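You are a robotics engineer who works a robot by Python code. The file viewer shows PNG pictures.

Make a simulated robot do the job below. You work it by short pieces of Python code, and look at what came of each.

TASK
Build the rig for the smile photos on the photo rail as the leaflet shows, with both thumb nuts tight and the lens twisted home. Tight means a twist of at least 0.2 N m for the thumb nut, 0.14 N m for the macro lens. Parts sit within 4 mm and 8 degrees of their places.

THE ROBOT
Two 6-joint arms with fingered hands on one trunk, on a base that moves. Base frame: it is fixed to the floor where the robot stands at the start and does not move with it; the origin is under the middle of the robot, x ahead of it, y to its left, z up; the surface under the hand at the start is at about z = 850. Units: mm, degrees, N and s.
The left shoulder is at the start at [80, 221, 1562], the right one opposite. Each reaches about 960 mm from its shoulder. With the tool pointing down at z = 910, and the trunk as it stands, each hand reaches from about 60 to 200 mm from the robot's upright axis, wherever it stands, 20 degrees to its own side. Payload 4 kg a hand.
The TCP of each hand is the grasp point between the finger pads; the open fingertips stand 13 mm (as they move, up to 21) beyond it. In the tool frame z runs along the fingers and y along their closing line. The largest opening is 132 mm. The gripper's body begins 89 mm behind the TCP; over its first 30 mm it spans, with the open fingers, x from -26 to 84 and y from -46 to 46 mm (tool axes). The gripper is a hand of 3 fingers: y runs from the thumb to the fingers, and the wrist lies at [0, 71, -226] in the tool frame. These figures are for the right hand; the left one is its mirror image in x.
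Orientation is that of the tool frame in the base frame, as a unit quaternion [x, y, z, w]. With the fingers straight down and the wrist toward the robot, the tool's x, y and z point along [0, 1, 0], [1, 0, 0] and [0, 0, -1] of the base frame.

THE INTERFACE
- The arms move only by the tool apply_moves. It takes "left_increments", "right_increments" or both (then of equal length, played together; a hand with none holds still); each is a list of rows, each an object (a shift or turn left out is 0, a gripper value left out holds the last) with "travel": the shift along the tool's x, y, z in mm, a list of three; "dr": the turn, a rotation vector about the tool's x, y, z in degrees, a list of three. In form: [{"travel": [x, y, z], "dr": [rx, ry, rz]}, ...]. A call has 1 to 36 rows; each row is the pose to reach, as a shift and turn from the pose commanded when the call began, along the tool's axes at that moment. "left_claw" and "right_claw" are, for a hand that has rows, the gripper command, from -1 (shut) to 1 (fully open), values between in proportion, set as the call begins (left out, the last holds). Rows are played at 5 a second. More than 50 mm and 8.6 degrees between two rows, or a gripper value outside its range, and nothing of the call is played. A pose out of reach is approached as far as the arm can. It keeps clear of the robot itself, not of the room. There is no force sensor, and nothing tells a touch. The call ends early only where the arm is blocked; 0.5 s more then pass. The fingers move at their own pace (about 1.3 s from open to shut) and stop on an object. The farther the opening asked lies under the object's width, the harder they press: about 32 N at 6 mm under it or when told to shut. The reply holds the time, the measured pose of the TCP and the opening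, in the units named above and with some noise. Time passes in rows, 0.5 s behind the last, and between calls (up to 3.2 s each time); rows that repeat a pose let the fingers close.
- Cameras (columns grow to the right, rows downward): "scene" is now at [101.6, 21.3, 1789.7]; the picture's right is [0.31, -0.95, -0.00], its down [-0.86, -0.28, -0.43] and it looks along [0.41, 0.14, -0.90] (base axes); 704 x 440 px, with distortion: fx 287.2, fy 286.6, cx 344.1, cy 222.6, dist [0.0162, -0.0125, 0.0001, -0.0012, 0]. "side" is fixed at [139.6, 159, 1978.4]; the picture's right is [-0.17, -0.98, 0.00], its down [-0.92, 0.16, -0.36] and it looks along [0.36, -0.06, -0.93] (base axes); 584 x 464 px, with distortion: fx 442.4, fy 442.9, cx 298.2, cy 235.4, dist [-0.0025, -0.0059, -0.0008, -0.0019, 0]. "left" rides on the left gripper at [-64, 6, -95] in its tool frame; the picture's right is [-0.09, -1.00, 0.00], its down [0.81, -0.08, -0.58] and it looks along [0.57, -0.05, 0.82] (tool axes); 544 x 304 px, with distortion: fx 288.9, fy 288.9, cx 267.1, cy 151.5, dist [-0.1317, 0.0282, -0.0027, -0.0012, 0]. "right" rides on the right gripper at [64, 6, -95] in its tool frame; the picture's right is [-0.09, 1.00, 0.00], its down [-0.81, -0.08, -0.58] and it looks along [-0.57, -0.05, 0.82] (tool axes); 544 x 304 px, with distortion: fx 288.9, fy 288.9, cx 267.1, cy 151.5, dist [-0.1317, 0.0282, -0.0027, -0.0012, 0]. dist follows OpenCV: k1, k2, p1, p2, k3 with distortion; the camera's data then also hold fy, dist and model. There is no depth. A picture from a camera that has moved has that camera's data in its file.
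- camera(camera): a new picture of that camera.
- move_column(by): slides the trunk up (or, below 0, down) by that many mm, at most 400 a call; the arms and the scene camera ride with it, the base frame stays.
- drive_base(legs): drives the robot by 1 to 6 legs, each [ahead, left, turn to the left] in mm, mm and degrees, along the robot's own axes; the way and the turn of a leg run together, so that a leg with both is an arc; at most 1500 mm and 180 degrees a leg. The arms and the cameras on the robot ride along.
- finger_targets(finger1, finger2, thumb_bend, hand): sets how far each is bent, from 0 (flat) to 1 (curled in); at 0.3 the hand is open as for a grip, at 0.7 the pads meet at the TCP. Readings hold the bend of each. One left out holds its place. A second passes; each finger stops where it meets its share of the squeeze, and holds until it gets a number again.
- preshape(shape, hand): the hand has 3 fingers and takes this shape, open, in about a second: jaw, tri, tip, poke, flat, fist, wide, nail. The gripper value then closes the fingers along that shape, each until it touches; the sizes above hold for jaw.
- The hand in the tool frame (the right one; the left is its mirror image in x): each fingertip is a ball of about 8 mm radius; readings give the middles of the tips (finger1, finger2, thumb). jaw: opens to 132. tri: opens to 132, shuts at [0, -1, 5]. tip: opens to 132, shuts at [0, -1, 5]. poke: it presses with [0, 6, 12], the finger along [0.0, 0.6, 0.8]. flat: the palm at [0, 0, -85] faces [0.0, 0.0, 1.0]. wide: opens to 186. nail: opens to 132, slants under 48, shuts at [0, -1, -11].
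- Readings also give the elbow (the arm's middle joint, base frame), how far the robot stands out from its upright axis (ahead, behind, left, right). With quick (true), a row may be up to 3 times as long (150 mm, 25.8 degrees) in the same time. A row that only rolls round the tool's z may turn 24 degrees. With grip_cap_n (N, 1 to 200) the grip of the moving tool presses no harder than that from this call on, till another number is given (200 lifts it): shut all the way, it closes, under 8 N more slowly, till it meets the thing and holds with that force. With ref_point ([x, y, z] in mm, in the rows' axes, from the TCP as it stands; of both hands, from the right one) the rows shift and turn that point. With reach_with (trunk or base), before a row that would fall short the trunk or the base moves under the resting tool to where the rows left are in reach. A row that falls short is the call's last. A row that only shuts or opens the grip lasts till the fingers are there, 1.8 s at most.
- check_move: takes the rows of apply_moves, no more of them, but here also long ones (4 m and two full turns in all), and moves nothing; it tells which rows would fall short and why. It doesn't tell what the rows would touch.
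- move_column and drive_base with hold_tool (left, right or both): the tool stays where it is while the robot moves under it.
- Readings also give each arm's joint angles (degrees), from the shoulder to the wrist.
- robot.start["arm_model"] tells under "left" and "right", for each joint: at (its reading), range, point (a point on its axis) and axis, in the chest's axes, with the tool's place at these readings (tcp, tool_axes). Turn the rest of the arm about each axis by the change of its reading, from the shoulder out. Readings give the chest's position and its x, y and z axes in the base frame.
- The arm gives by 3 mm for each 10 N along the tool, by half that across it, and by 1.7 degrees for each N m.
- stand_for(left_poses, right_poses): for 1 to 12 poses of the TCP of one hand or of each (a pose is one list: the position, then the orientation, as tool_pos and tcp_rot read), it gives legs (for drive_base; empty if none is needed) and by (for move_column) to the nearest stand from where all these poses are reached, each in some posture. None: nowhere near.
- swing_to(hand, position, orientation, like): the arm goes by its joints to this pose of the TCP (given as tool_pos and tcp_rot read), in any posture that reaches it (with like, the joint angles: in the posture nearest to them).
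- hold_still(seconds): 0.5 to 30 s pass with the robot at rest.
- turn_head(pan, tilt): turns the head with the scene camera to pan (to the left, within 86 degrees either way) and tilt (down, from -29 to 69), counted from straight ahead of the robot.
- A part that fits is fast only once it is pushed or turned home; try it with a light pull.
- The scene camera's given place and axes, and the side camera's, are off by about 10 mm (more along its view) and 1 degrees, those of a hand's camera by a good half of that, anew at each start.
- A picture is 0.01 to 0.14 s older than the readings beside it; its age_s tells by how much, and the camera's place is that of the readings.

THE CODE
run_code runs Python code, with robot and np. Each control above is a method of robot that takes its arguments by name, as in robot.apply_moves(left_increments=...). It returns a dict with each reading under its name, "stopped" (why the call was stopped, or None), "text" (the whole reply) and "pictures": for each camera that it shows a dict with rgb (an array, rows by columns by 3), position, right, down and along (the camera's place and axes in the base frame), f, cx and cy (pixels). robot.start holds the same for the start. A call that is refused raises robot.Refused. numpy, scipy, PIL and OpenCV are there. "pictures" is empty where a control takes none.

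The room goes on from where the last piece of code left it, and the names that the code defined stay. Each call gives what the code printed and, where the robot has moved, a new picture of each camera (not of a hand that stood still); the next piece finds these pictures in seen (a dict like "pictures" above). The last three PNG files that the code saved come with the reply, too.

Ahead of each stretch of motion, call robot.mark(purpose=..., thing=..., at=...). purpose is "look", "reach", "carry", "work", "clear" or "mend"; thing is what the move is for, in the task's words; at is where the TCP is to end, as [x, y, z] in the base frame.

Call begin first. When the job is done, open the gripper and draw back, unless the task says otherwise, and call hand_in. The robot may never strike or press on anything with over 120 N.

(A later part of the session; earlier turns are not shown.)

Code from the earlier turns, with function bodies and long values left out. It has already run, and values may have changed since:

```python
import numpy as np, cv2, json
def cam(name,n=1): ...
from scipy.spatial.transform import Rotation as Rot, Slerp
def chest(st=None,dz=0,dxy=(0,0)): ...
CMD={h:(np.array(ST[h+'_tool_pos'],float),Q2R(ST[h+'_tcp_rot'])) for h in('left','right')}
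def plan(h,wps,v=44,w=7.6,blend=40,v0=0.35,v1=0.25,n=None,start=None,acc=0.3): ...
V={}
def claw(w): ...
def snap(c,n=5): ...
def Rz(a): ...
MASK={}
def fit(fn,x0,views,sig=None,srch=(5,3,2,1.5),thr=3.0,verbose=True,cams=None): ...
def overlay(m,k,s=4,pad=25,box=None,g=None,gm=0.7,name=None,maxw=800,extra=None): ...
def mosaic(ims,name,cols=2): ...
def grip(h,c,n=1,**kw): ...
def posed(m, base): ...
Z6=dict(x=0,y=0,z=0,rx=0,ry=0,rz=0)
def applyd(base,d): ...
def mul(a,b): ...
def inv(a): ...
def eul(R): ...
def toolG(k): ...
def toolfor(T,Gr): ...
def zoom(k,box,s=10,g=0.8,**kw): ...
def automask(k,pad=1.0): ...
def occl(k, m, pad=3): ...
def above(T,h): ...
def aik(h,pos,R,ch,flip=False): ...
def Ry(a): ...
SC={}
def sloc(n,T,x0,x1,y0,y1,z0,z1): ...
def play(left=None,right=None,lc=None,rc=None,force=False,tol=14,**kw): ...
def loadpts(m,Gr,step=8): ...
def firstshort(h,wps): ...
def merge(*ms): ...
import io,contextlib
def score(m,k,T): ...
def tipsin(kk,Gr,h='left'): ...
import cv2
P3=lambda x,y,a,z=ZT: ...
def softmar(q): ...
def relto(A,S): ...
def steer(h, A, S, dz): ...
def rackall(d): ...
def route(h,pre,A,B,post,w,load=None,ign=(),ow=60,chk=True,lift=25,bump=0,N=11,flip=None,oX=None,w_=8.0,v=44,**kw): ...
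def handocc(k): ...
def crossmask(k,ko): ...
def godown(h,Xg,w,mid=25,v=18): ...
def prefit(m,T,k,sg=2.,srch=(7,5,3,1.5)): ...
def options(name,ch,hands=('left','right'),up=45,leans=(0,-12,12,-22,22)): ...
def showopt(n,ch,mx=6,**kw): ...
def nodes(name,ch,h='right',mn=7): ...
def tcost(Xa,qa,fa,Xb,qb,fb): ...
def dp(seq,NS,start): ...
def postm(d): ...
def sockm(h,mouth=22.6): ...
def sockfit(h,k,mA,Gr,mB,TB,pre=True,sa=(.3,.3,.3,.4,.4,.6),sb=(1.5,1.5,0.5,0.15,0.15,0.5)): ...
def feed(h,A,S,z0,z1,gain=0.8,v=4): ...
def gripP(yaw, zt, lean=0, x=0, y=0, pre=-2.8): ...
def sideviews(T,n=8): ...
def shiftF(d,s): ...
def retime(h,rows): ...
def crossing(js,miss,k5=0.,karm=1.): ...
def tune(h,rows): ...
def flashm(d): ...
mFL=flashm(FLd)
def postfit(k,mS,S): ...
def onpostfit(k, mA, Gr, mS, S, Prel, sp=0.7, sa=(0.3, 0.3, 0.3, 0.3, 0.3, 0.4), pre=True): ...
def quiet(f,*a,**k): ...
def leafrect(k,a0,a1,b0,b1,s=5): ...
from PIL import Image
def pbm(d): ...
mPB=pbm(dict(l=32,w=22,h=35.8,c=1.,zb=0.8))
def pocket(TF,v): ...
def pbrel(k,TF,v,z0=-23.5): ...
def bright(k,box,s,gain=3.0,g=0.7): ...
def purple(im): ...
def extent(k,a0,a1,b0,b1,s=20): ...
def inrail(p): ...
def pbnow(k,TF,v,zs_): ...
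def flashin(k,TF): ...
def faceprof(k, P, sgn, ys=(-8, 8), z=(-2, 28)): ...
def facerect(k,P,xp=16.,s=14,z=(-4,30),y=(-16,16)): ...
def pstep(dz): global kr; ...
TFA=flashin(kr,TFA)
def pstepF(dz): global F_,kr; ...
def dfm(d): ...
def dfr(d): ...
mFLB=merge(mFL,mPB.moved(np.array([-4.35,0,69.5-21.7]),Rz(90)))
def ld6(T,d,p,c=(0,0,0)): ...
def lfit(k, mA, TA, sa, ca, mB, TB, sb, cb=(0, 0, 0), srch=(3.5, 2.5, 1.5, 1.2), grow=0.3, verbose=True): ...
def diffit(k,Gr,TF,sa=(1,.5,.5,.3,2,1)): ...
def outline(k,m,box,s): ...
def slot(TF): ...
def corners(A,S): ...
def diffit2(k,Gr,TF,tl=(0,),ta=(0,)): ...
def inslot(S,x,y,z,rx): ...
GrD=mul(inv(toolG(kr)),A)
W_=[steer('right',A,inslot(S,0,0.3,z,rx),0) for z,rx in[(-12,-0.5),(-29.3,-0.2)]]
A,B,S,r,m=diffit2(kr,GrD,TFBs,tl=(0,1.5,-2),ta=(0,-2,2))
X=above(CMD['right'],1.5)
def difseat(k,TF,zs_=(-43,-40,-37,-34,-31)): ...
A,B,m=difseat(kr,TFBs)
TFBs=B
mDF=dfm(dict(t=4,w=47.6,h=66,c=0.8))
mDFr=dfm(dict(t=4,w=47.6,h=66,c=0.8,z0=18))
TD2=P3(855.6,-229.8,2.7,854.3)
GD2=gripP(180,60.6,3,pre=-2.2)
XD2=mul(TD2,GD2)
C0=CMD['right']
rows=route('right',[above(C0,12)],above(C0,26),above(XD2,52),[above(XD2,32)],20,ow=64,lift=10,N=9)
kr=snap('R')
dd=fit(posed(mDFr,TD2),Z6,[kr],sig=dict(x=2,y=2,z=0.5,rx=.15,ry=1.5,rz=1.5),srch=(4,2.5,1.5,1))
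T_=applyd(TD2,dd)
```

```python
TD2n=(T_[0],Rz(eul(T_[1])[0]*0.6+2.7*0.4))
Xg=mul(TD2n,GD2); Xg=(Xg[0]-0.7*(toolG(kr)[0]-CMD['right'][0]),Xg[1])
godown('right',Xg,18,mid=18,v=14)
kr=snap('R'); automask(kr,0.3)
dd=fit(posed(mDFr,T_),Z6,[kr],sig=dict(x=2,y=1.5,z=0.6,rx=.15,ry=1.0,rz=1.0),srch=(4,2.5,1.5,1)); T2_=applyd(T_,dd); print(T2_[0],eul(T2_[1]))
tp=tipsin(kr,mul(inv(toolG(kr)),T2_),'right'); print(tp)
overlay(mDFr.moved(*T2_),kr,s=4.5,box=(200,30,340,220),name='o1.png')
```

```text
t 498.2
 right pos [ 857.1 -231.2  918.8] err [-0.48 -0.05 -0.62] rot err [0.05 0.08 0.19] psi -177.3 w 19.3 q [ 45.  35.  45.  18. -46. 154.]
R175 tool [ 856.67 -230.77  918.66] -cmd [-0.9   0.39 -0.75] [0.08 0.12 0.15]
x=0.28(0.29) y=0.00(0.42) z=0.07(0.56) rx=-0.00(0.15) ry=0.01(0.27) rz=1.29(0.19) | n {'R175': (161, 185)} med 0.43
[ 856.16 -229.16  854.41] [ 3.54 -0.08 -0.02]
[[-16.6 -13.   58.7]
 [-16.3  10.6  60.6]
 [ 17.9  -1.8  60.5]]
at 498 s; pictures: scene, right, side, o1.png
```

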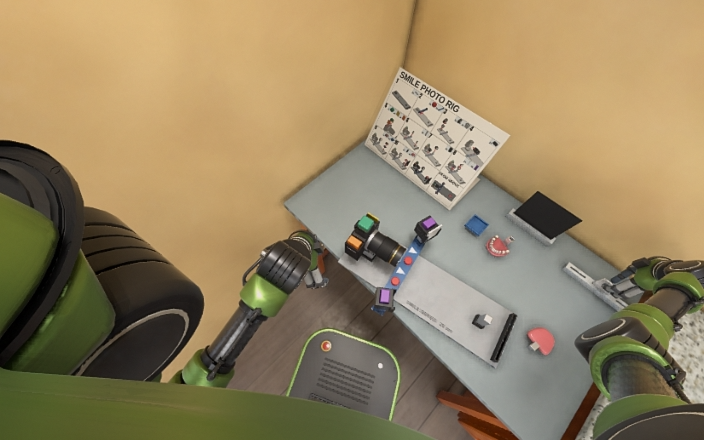

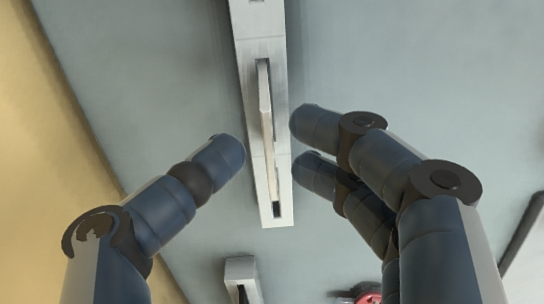

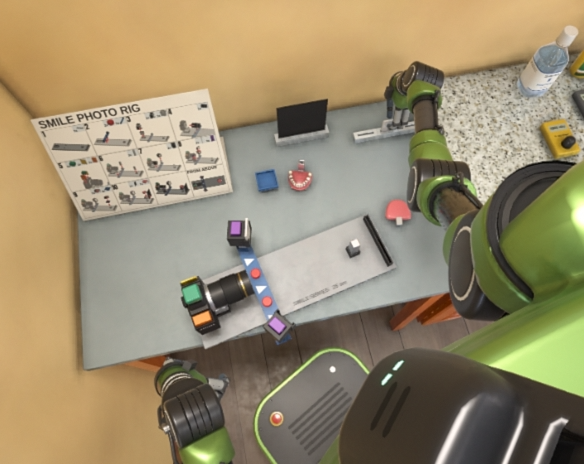

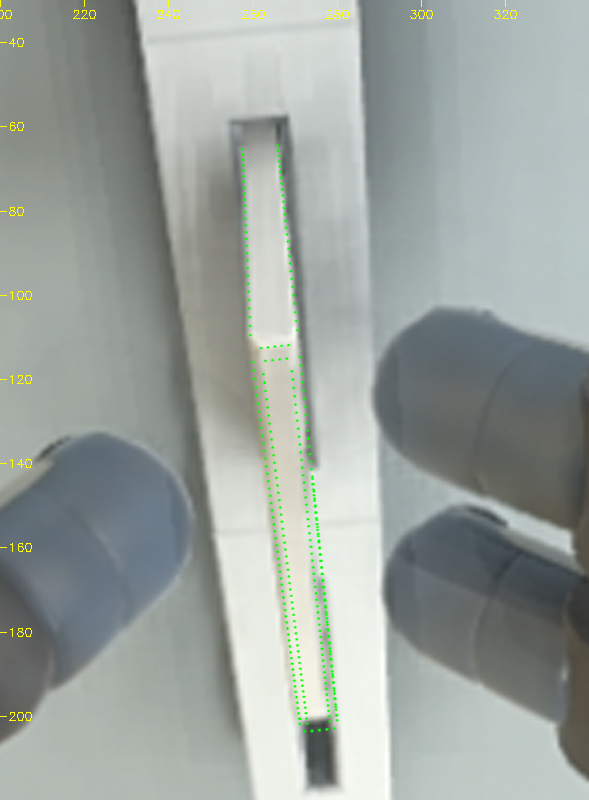

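```python
X=(CMD['right'][0]+T2_[1]@[-0.4,0.2,0.5],CMD['right'][1])
play(right=[X,X],rc=-1,grip_cap_n=14)
kr=snap('R'); automask(kr,0.3); best=[]
for dy in(-1.5,-0.7,0,0.7):
    T0=P3(856.0,-229.6+dy,2.7,854.3)
    with contextlib.redirect_stdout(io.StringIO()): dd=fit(posed(mDFr,T0),Z6,[kr],sig=dict(x=2,y=1,z=0.4,rx=.15,ry=2.0,rz=1.0),srch=(3,2,1.5,1))
    T_=applyd(T0,dd); best.append((score(mDFr,kr,T_),T_)); print(round(best[-1][0],3),T_[0],eul(T_[1]))
T_=max(best,key=lambda a:a[0])[1]
GrD=mul(inv(toolG(kr)),T_); print(tipsin(kr,GrD,'right'))
mosaic([outline(kr,mDFr.moved(*T_),(235,45,300,130),8),outline(kr,mDFr.moved(*T_),(240,125,305,210),8)],'a.png',2)
```

```text
t 499.6
 right pos [ 857.5 -231.   919. ] err [ 0.34 -0.02 -0.92] rot err [0.05 0.08 0.19] psi -177.3 w 2.5 q [ 45.  35.  45.  18. -46. 155.]
R176 tool [ 857.01 -230.57  918.86] -cmd [-0.16  0.41 -1.05] [0.07 0.14 0.14]
0.397 [ 857.39 -231.5   854.29] [ 3.66 -1.83 -0.08]
0.427 [ 857.5  -230.19  854.37] [ 3.47 -2.04 -0.1 ]
0.335 [ 857.5  -229.91  854.21] [ 2.9  -1.5  -0.07]
0.255 [ 857.23 -228.75  854.35] [ 3.32 -1.19 -0.06]
[[ -6.  -12.1  59.7]
 [ -5.1  11.5  61. ]
 [ 10.7  -0.8  60.6]]
at 500 s; pictures: scene, right, side, a.png
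```

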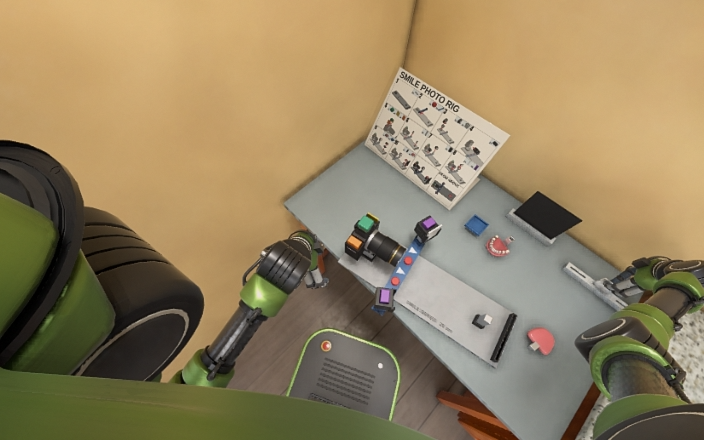

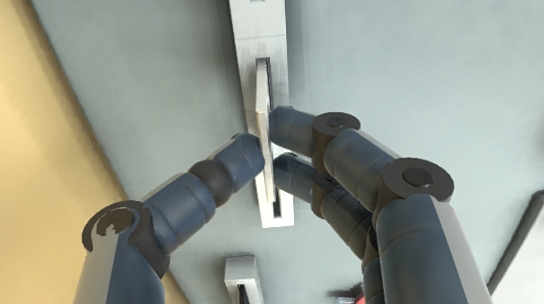

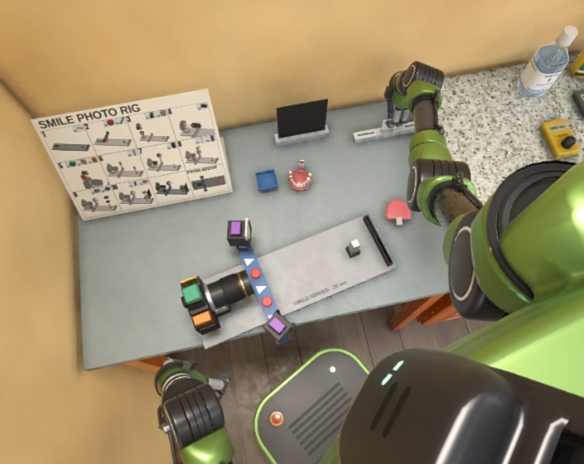

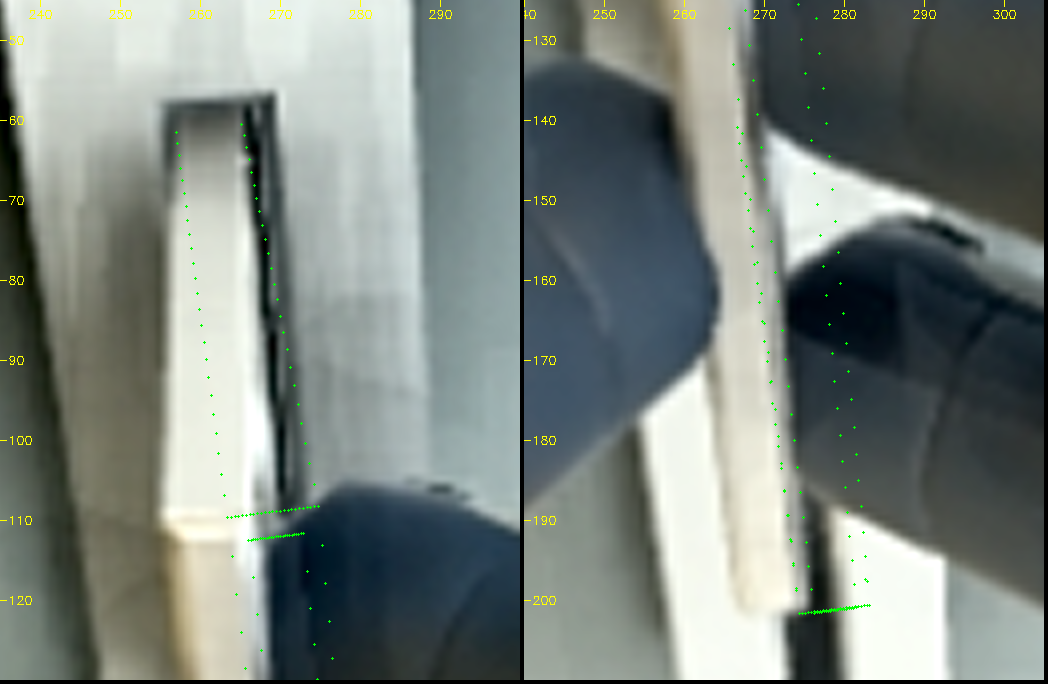

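```python
best=[]
for ry in(0.8,1.3,1.8):
    T0=mul(P3(856.1,-230.2,2.7,854.3),(np.zeros(3),Ry(ry)))
    with contextlib.redirect_stdout(io.StringIO()): dd=fit(posed(mDFr,T0),Z6,[kr],sig=dict(x=0.7,y=1,z=0.4,rx=.15,ry=0.7,rz=0.7),srch=(2,1.5,1))
    T_=applyd(T0,dd); best.append((score(mDFr,kr,T_),T_)); print(round(best[-1][0],3),T_[0],eul(T_[1]))
T_=max(best,key=lambda a:a[0])[1]
GrD=mul(inv(toolG(kr)),T_); print(tipsin(kr,GrD,'right'))
mosaic([outline(kr,mDFr.moved(*T_),(235,45,300,130),8),outline(kr,mDFr.moved(*T_),(240,125,305,210),8)],'a.png',2)
SC.pop('dif2',None)
SlN=slot(TFA); SlN=(SlN[0],Rz(eul(SlN[1])[0]))
XB=toolfor(inslot(SlN,-1.0,-1,14,-4),GrD); C0=CMD['right']; ld=loadpts(mDF,GrD)
print(aik('right',*XB,chest()).round(),aik('right',*above(XB,18),chest()).round())
rows=route('right',[above(C0,12),above(C0,24)],above(C0,40),above(XB,18),[XB],4,load=ld,ow=64,lift=30,N=11)
print([ (r[0]-C0[0]).round(1).tolist() for r in rows[:4]])
```

```text
0.477 [ 856.57 -230.09  854.35] [ 2.61  0.76 -0.  ]
0.47 [ 856.39 -230.12  854.36] [ 2.79  0.96 -0.02]
0.678 [ 856.27 -230.09  854.35] [ 2.67  1.72 -0.01]
[[ -8.5 -12.3  59.2]
 [ -8.1  11.3  60.6]
 [  7.9  -0.7  61.2]]
[ -25.  -17.  136.   39. -102.  119.] [ -25.  -16.  138.   39. -105.  122.]
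  right 20 rows, min margin 9 at 17, max dq 10, end [ -25.  -17.  136.   39. -102.  119.]
  tilt 3 [[857, -231, 933], [803, -179, 970], [706, -96, 990], [606, -18, 1014], [505, 54, 1038], [405, 116, 1064], [331, 157, 1076]]
  right clear: rack -2 (load@0), flashA 8 (load@19), batN 14 (load@19), table 18 (load@0), ARM 121 (fing/fing@19)
   (None, '')
[[0.0, 0.0, 13.1], [-1.1, 1.1, 36.8], [-23.8, 23.6, 43.8], [-54.4, 51.8, 49.8]]
at 500 s; pictures: scene, side, a.png
```

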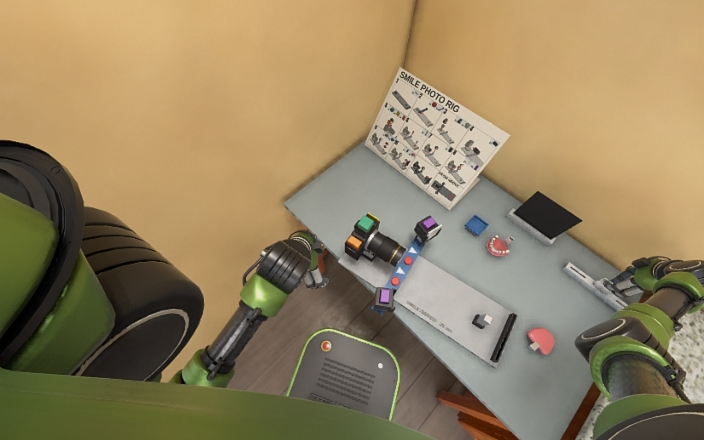

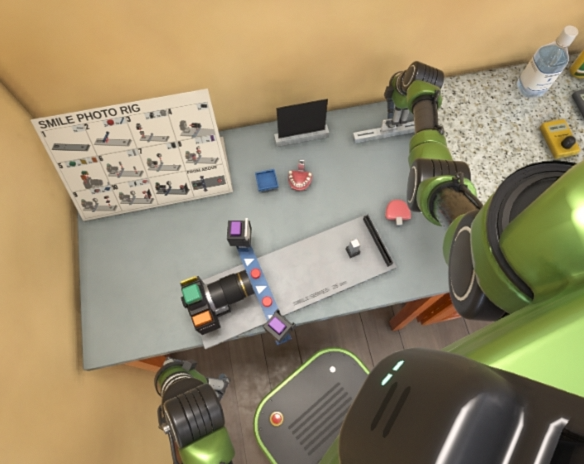

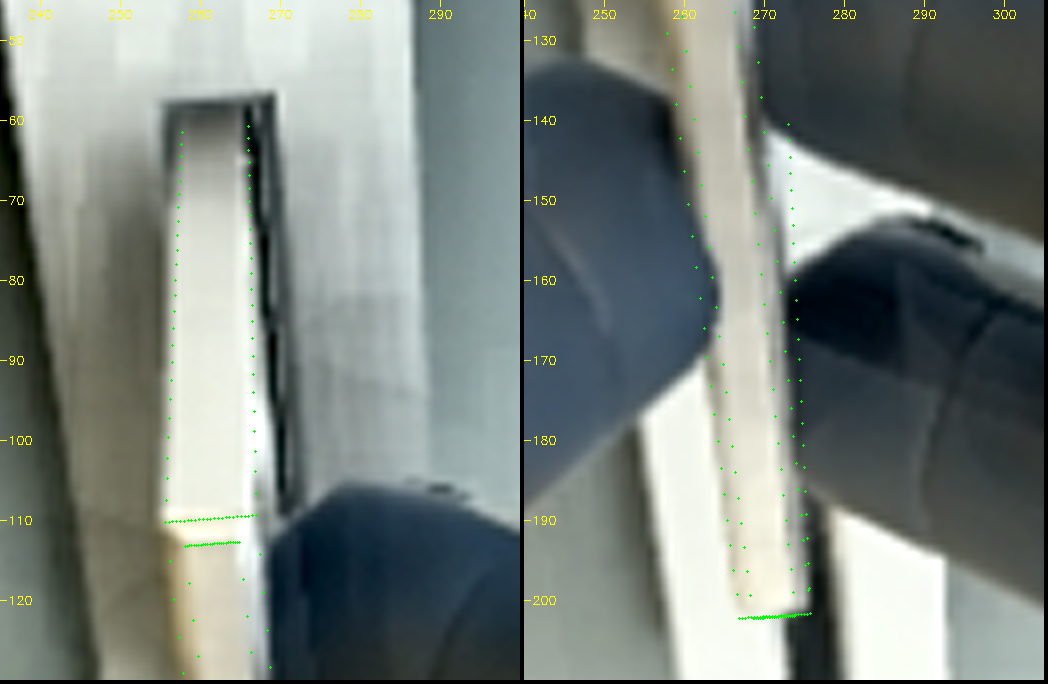

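```python
rows=[above(C0,5),above(C0,16),above(C0,33)]+rows[2:]
print(firstshort('right',rows))
robot.mark(purpose='carry',thing='diffuser',at=[float(v) for v in toolfor(above(SlN,-30),GrD)[0]])
play(right=rows)
kr=snap('R')
Tn=mul(toolG(kr),GrD); automask(kr,0.3); msk=MASK[kr].copy(); occl(kr,mDF.moved(*Tn),pad=8); TFx=prefit(mFL,TFA,kr,srch=(6,4,2.5,1.5)); MASK[kr]=msk; best=[]
for ry in(-4,-2.5,-1,0,1,2.5):
    T0=mul(Tn,(np.array([0,0,61.])-Ry(ry)@[0,0,61.],Ry(ry)))
    A,B,m=lfit(kr,mDF,T0,(.7,.5,.5,.4,1.5,1),(0,0,61),mFL,TFx,(.7,.7,.5,.4,.4,.4),(0,0,50),verbose=False,srch=(3,2,1.5,1.2),grow=None)
    best.append((score(mDF,kr,A),A,B,m))
print([round(float(b[0]),2) for b in best]); _,A,B,m=max(best,key=lambda a:a[0]); S=slot(B); r=mul(inv(S),A)
print('B',B[0],eul(B[1]),'\n rel',r[0],eul(r[1]),'\n corners',corners(A,S).round(1).tolist(),'tips',tipsin(kr,mul(inv(toolG(kr)),A),'right').tolist())
mosaic([outline(kr,m,(170,5,300,125),6),outline(kr,m,(240,100,310,215),6.2)],'a.png',2)
```

```text
(None, '')
t 504.9
 right pos [ 330.7  157.6 1066.1] err [-0.43  0.19  1.14] rot err [ 0.14  0.09 -0.19] psi -50.6 w 1.8 q [ -25.  -18.  137.   38. -102.  120.]
R177 tool [ 330.48  158.18 1065.51] -cmd [-0.65  0.78  0.55] [ 0.16  0.1  -0.13]
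[0.62, 0.65, 0.46, 0.45, 0.51, 0.52]
B [319.16 176.48 923.9 ] [-50.4   -0.49   0.65] 
 rel [ 5.17 -2.49 13.84] [-0.36 -4.63 -3.68] 
 corners [[4.9, -26.4, 15.4], [5.4, 21.5, 12.3]] tips [[-8.4, -11.8, 60.3], [-7.4, 12.5, 61.2], [7.8, -0.5, 60.7]]
at 505 s; pictures: scene, right, side, a.png
```

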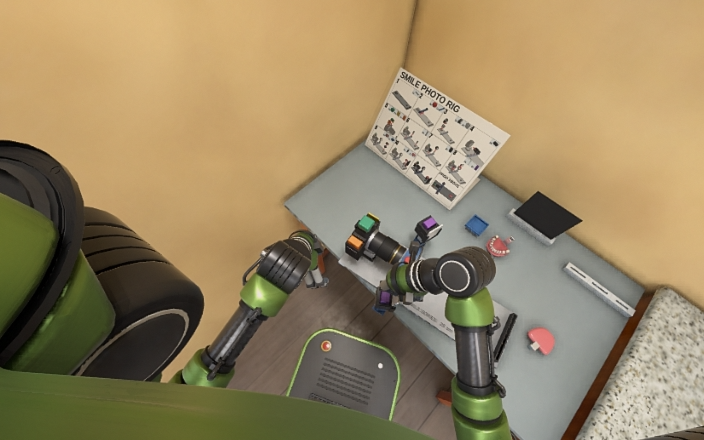

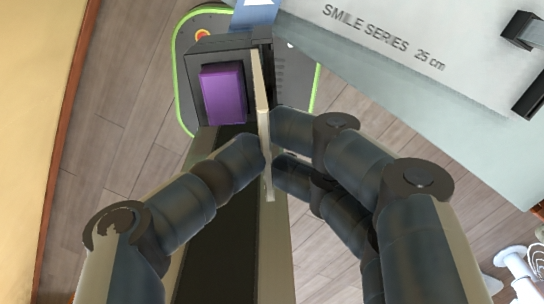

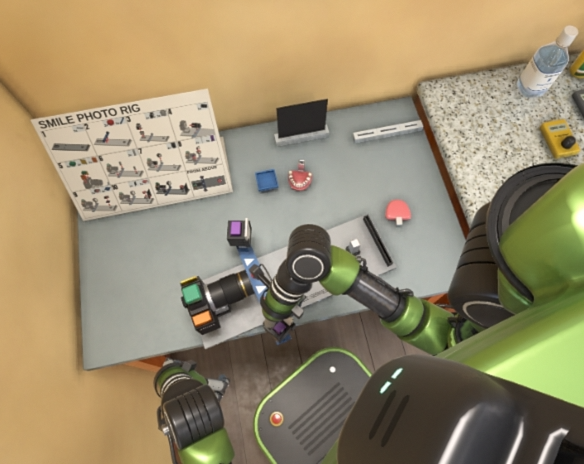

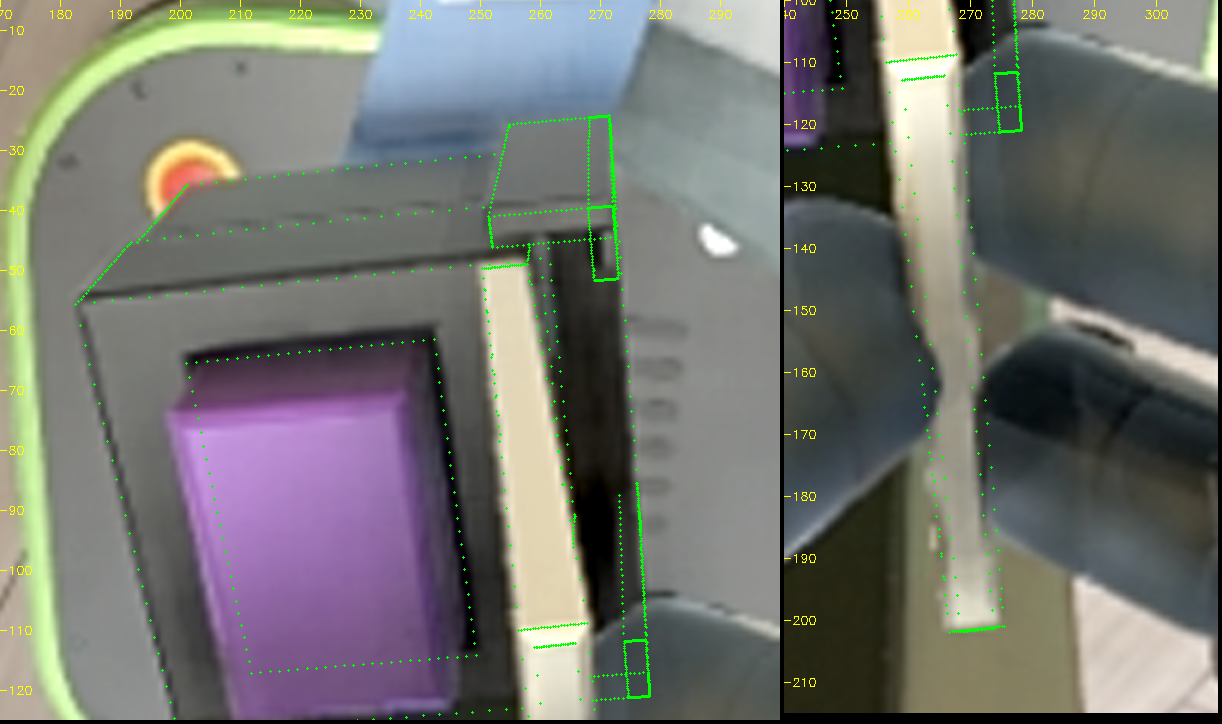

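```python
GrD=mul(inv(toolG(kr)),A); TFA=B
mFLBF=mFLB; mFLB=merge(mFL,mPB.moved(np.array([-4.35,0,69.5-20.3]),Rz(90)))
W_=[steer('right',A,inslot(S,*p),0) for p in[(-0.7,-1.2,12.5,-5.5),(-0.6,-1.2,4.6,-5.5)]]
play(right=plan('right',W_,v=6,w=2.2,blend=1.5,v0=0.7,v1=0.5))
kr=snap('R')
A,B,S,r,m=diffit2(kr,GrD,TFA,tl=(0,1,-1),ta=(0,))
mosaic([outline(kr,m,(230,15,290,85),10),outline(kr,m,(240,100,310,215),6.1),bright(kr,(230,15,290,85),10,2)],'a.png',3)
```

```text
t 506.2
 right pos [ 328.7  155.8 1055.2] err [-0.44  0.97 -0.73] rot err [ 0.14  0.02 -0.42] psi -50.7 w 1.8 q [ -30.  -19.  136.   32. -100.  120.]
R178 tool [ 328.5   156.29 1055.49] -cmd [-0.64  1.46 -0.43] [ 0.12  0.03 -0.38]
flash [0.61, 0.61, 0.62]
card [0.647] A [333.3  161.28 991.27] [129.05   0.32  -6.44] B [319.24 176.63 925.43] [-50.06  -0.46  -0.37] 
 rel [ 0.02 -0.5   2.28] [-0.9  -0.15 -6.81] 
 corners [[-0.4, -24.3, 5.1], [0.4, 23.3, -0.6]] tips [[-8.4, -11.9, 60.2], [-7.5, 12.4, 61.2], [7.7, -0.4, 60.6]]
at 506 s; pictures: scene, right, side, a.png
```

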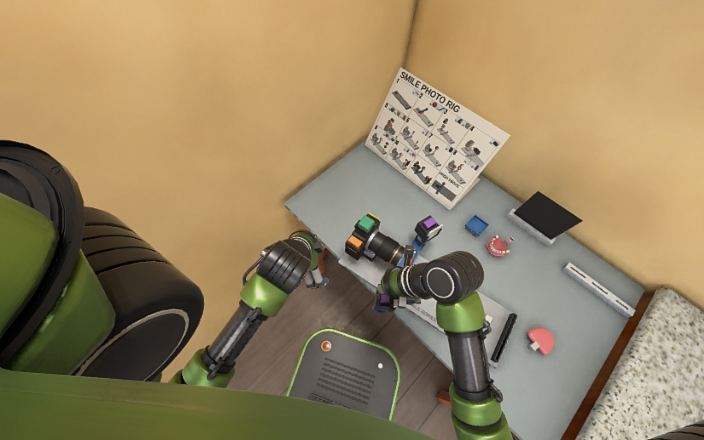

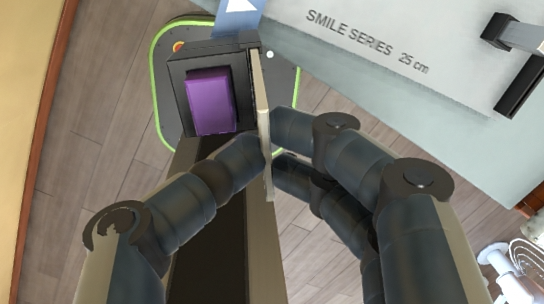

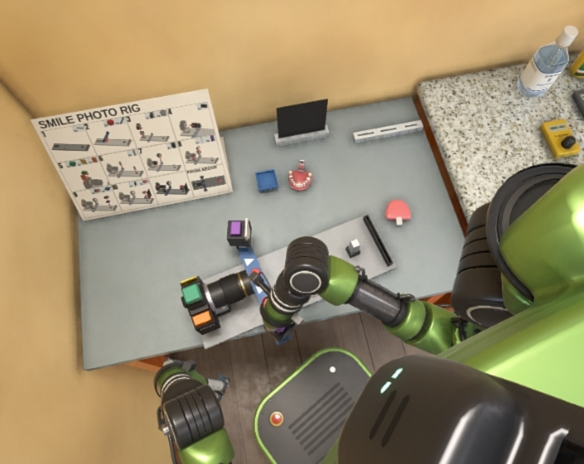

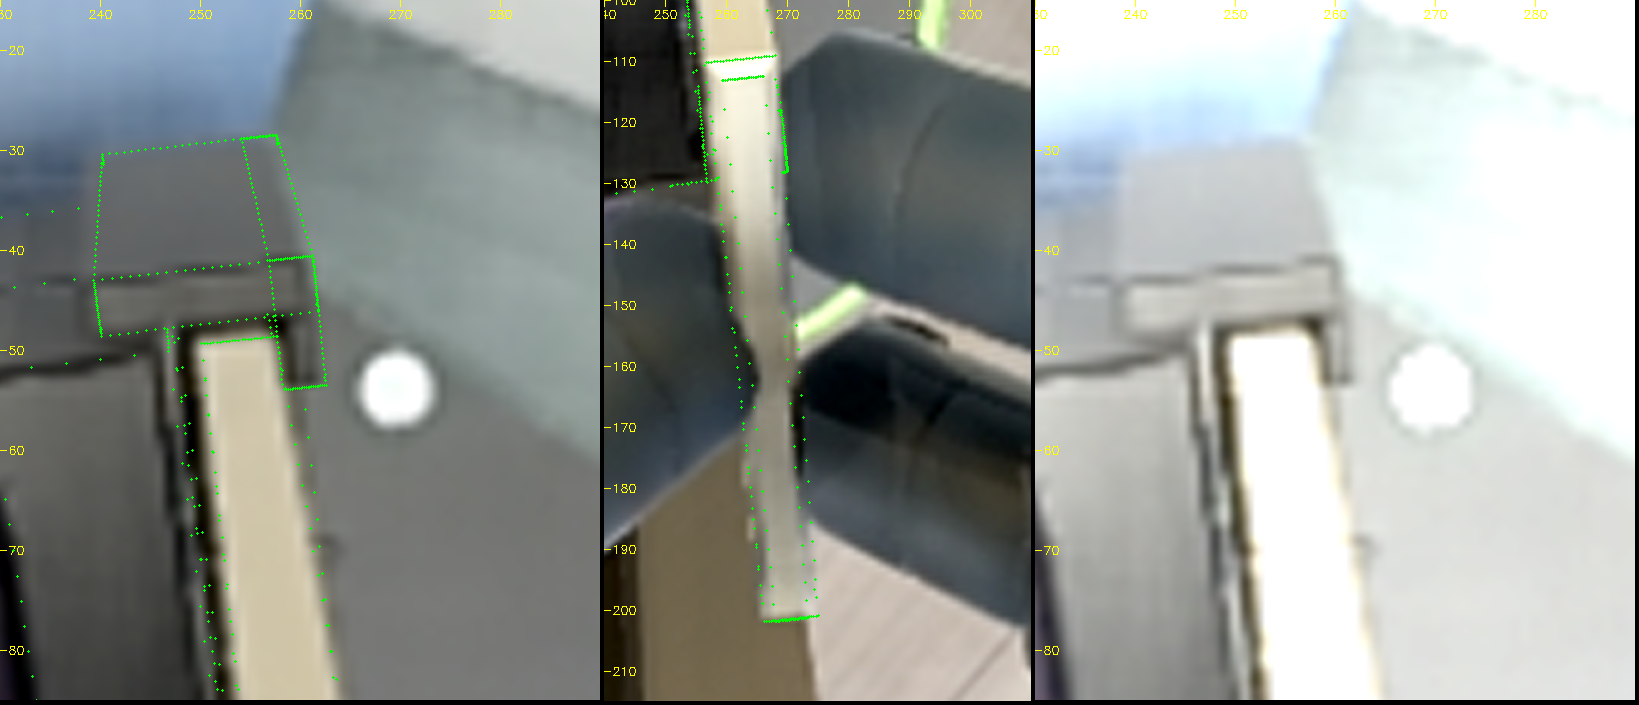

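```python
Tn=mul(toolG(kr),GrD)
for z0,sz in((923.2,0.15),(924.3,0.15),(925.4,0.15)):
    automask(kr,0.3); pm=cv2.dilate((purple(np.asarray(V[kr]['rgb']))>12).astype(np.uint8),np.ones((7,7),np.uint8)); MASK[kr]=MASK[kr]*(1-pm)
    T0=(np.r_[TFA[0][:2],z0],Rot.from_euler('ZYX',[-50.3,-0.2,0.3],degrees=True).as_matrix())
    A,B,m=lfit(kr,mDF,Tn,(.4,.3,.3,.2,.7,.5),(0,0,61),mFL,T0,(1.5,1.5,sz,.5,.5,.5),(0,0,50),srch=(4,2.5,1.5,1.2),grow=None,verbose=False)
    S=slot(B); r=mul(inv(S),A); print(round(score(mFL,kr,B),3),'B',B[0],eul(B[1]),'rel',r[0],eul(r[1]),corners(A,S).round(1).tolist())
    if z0==923.2: keep=(A,B,S,m)
A,B,S,m=keep
Image.fromarray(outline(kr,m,(150,15,290,150),6)).save('a.png')
```

```text
0.606 B [319.99 175.6  923.24] [-49.77  -1.33   0.58] rel [ 0.24 -1.39  4.11] [-1.17 -1.   -5.64] [[-0.3, -25.3, 6.5], [0.8, 22.5, 1.7]]
0.597 B [320.2  175.6  924.31] [-49.89  -1.24   0.52] rel [ 0.5  -1.2   3.07] [-1.05 -0.91 -5.7 ] [[0.0, -25.1, 5.5], [1.0, 22.7, 0.7]]
0.545 B [319.94 176.22 925.44] [-49.57  -0.86   0.47] rel [ 0.31 -0.82  2.07] [-1.37 -0.53 -5.75] [[-0.3, -24.7, 4.5], [0.9, 23.1, -0.3]]
at 506 s; pictures: a.png
```

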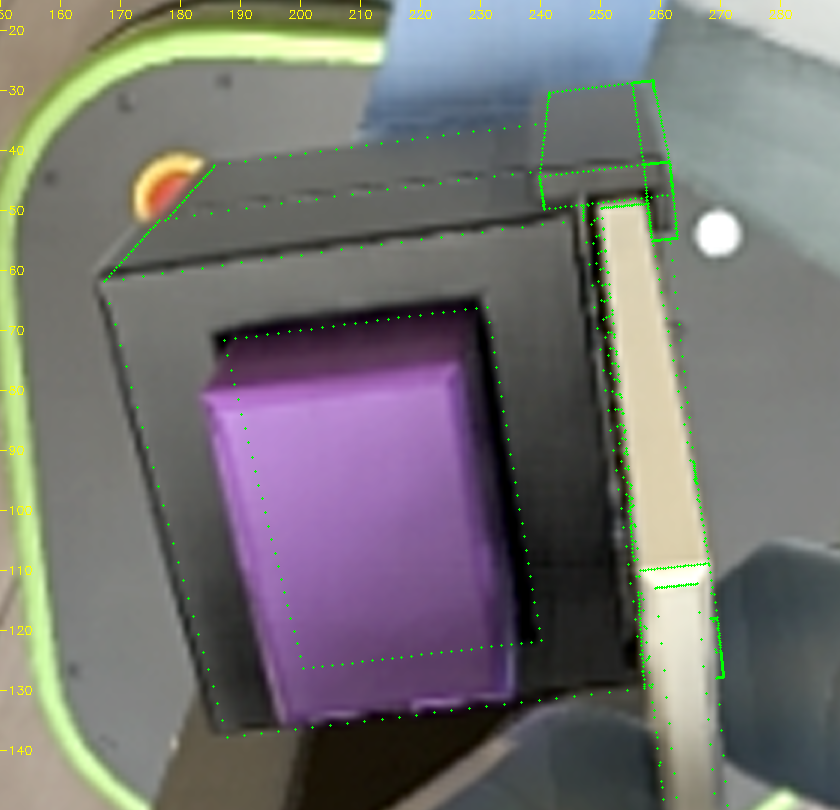

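```python
GrD=mul(inv(toolG(kr)),A); TFA=B
A_=mul(S,(np.array([-0.15,-1.0,3.8]),Rot.from_euler('ZYX',[-1.0,-0.4,-5.9],degrees=True).as_matrix()))
W_=[steer('right',A_,inslot(S,*p),0) for p in[(0,-1.4,2.2,-6.2),(0,-1.4,0.2,-6.2),(0,0.2,-0.4,-6.2),(0,1.8,-0.7,-6.0),(0,1.8,-2.6,-5.0),(0,1.7,-4.6,-3.5),(0,1.0,-7,-1.5)]]
play(right=W_)
kr=snap('R')
A,B,S,r,m=diffit2(kr,GrD,TFA,tl=(0,1.5,-2,-4,3),ta=(0,-2,2))
mosaic([outline(kr,m,(230,15,290,85),10),outline(kr,m,(240,100,310,215),6.1),bright(kr,(230,15,290,85),10,2)],'a.png',3)
```

```text
t 508.0
 right pos [ 331.9  158.5 1044. ] err [ 0.51  1.43 -1.44] rot err [ 0.21 -0.17 -0.19] psi -49.1 w 1.8 q [ -29.  -16.  132.   34. -103.  121.]
R179 tool [ 332.15  158.36 1045.06] -cmd [ 0.76  1.29 -0.38] [ 0.05 -0.16 -0.17]
flash [0.64, 0.43, 0.57, 0.4, 0.49]
card [0.578, 0.576, 0.577] A [333.63 160.22 980.54] [130.27   0.69  -2.31] B [321.56 175.04 924.11] [-49.62  -1.69   0.12] 
 rel [ 0.58  0.29 -7.56] [-0.11 -1.   -2.18] 
 corners [[0.5, -23.7, -6.6], [0.6, 24.3, -8.5]] tips [[-8.5, -11.8, 60.2], [-7.5, 12.5, 61.2], [7.7, -0.3, 60.5]]
at 508 s; pictures: scene, right, side, a.png
```

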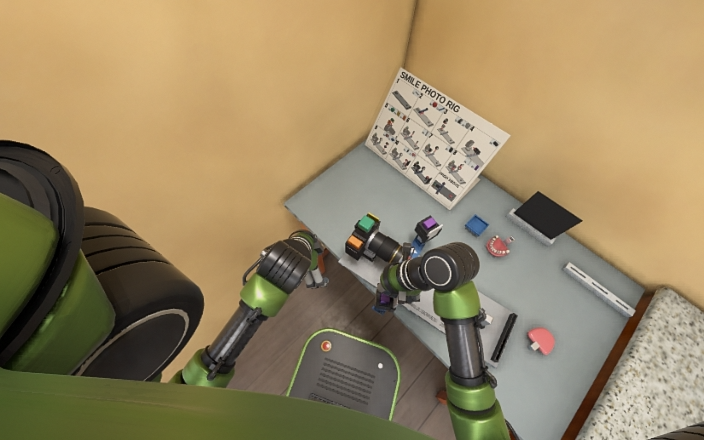

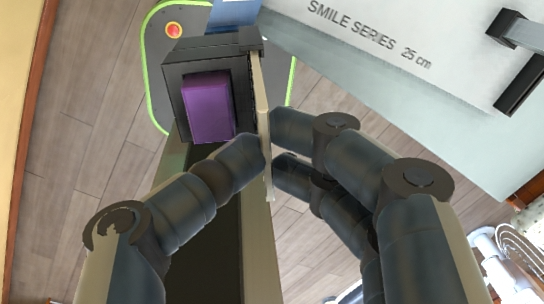

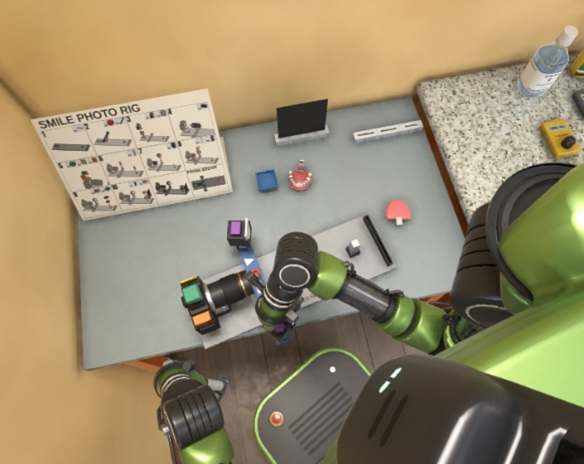

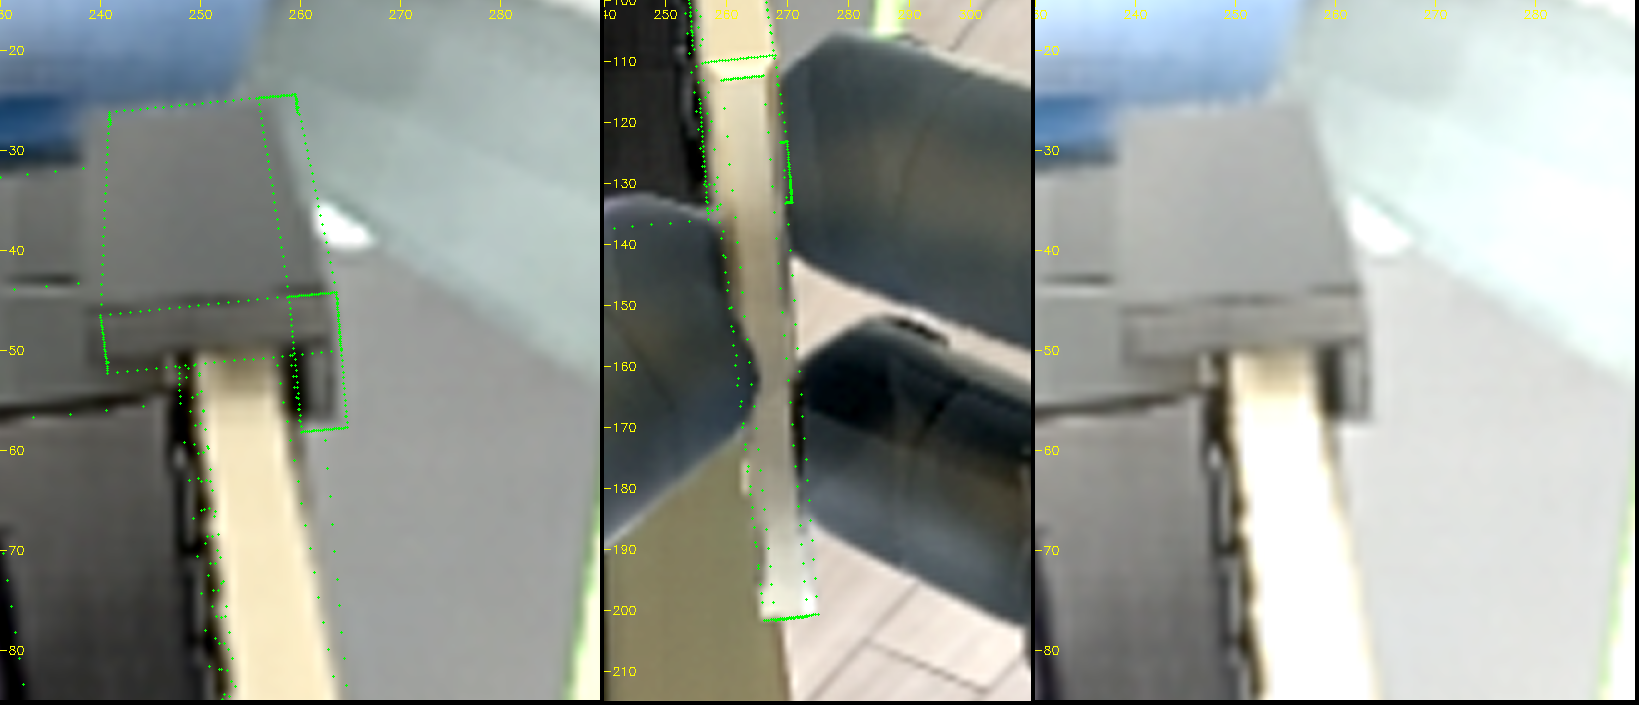

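```python
GrD=mul(inv(toolG(kr)),A)
Sv=(A[0]+[0,0,7.6],Rot.from_euler('ZYX',[130.0,0.0,-0.4],degrees=True).as_matrix())
W_=[steer('right',A,inslot(Sv,0,0,z,rx),0) for z,rx in[(-12,-0.7),(-28.0,-0.2)]]
play(right=plan('right',W_,v=5,blend=3,v0=0.7,v1=0.5))
kr=snap('R')
A,B,S,r,m=diffit2(kr,GrD,TFA,tl=(0,1.5,-2),ta=(0,-2,2))
overlay(m,kr,s=4,box=(140,10,320,215),name='o1.png')
```

```text
t 509.8
 right pos [ 333.8  158.9 1024.6] err [ 0.29  1.04 -0.51] rot err [-0.   -0.13  0.09] psi -49.0 w 1.8 q [ -28.  -16.  129.   35. -102.  119.]
R180 tool [ 333.16  158.92 1024.66] -cmd [-0.35  1.06 -0.46] [-0.02 -0.15  0.06]
flash [0.73, 0.51, 0.49]
card [0.719, 0.72, 0.709] A [333.15 160.19 960.22] [130.75   0.01  -1.01] B [318.71 177.22 924.39] [-50.31   0.26   0.22] 
 rel [ -0.81  -0.38 -27.47] [ 1.05  0.26 -0.79] 
 corners [[-0.4, -24.4, -27.1], [-1.3, 23.6, -27.8]] tips [[-8.3, -11.7, 60.0], [-7.2, 12.6, 61.2], [7.9, -0.4, 60.4]]
at 510 s; pictures: scene, right, side, o1.png
```

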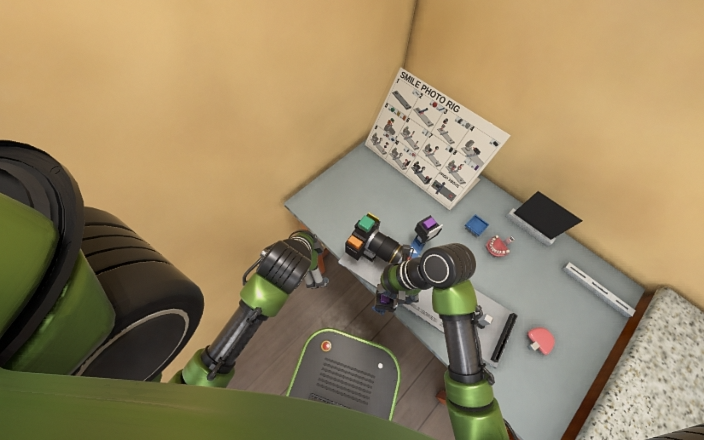

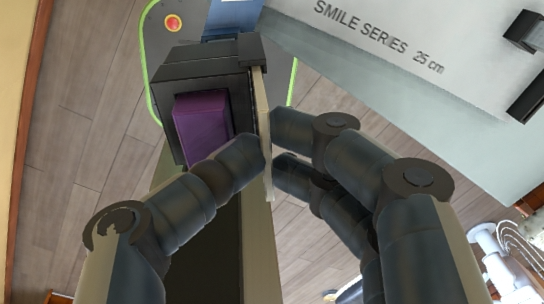

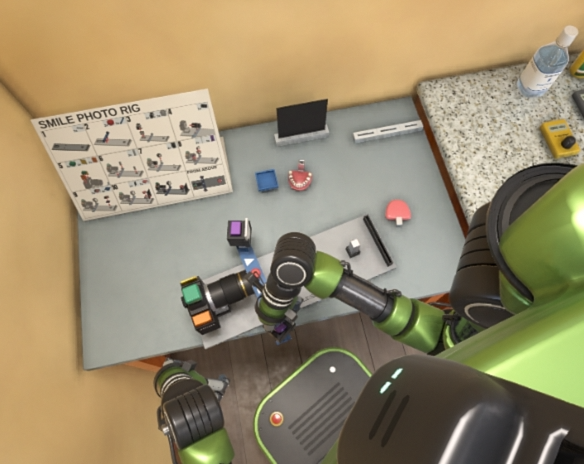

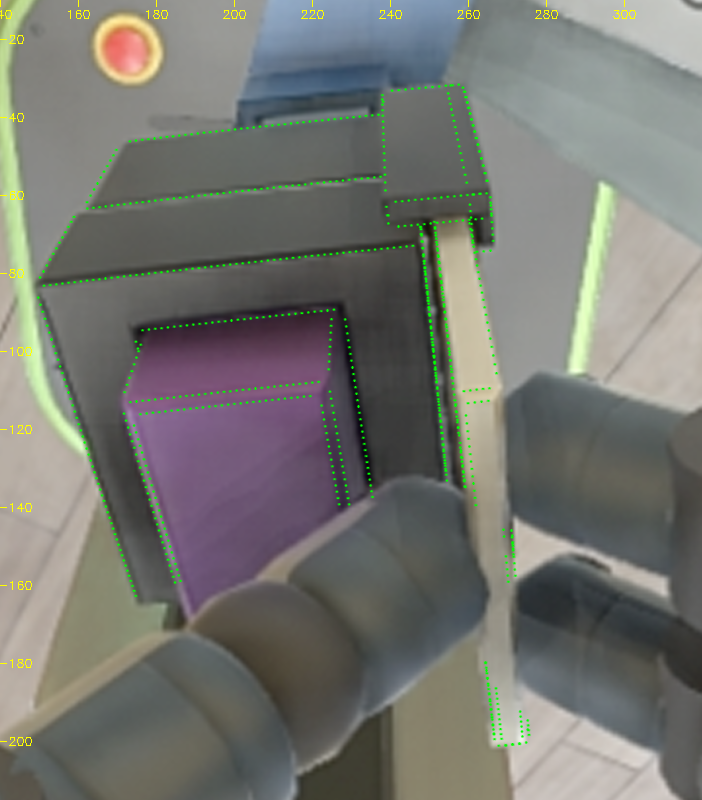

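```python
TFA=B; X=CMD['right']
robot.mark(purpose='clear',thing='diffuser',at=[float(v) for v in X[0]])
grip('right',claw(13))
cam('right',1); kr=snap('R')
mFLB=mFLBF
A,B,m=difseat(kr,TFA)
mosaic([outline(kr,m,(200,10,320,215),4),zoom(kr,(200,10,320,215),4,g=0.7),zoom('R173',(200,10,320,215),4,g=0.7)],'a.png',3)
ims=[]
for k,TF,v in(('R172',TFBs,0),('R173',TFBs,0),('R180',TFA,1),(kr,TFA,1)):
    F_=flashin(k,TF); print(k,F_[0],eul(F_[1])); ims.append(facerect(k,pocket(F_,v),s=12))
Image.fromarray(np.hstack(ims)).save('b.png')
```

```text
t 510.9
 right pos [ 333.8  158.9 1024.6] err [ 0.29  1.04 -0.51] rot err [-0.   -0.13  0.09] psi -49.0 w 12.6 q [ -28.  -16.  129.   35. -102.  119.]
  tips [[12.1, 12.5, 5.0], [-12.2, 14.3, 5.4], [0.1, -14.8, 3.5]] [0.67, 0.67, 0.66]
R181 tool [ 333.11  158.86 1024.61] -cmd [-0.4  1.  -0.5] [-0.03 -0.15  0.07]
[(0.613, -42.9), (0.597, -40.1), (0.578, -36.6), (0.578, -33.9), (0.542, -30.6)]
rel [  1.51   0.17 -42.91] [-1.4  -0.8  -0.19] B [319.04 177.33 924.98] [-50.25  -0.01   0.21]
R172 [560.81 239.3  924.04] [-99.92  -0.05  -0.8 ]
R173 [560.55 239.8  924.14] [-99.79   0.15  -0.82]
R180 [318.64 177.32 924.35] [-50.38   0.32   0.26]
R181 [318.68 177.45 924.6 ] [-50.33   0.31   0.12]
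at 511 s; pictures: scene, right, side, a.png, b.png
```

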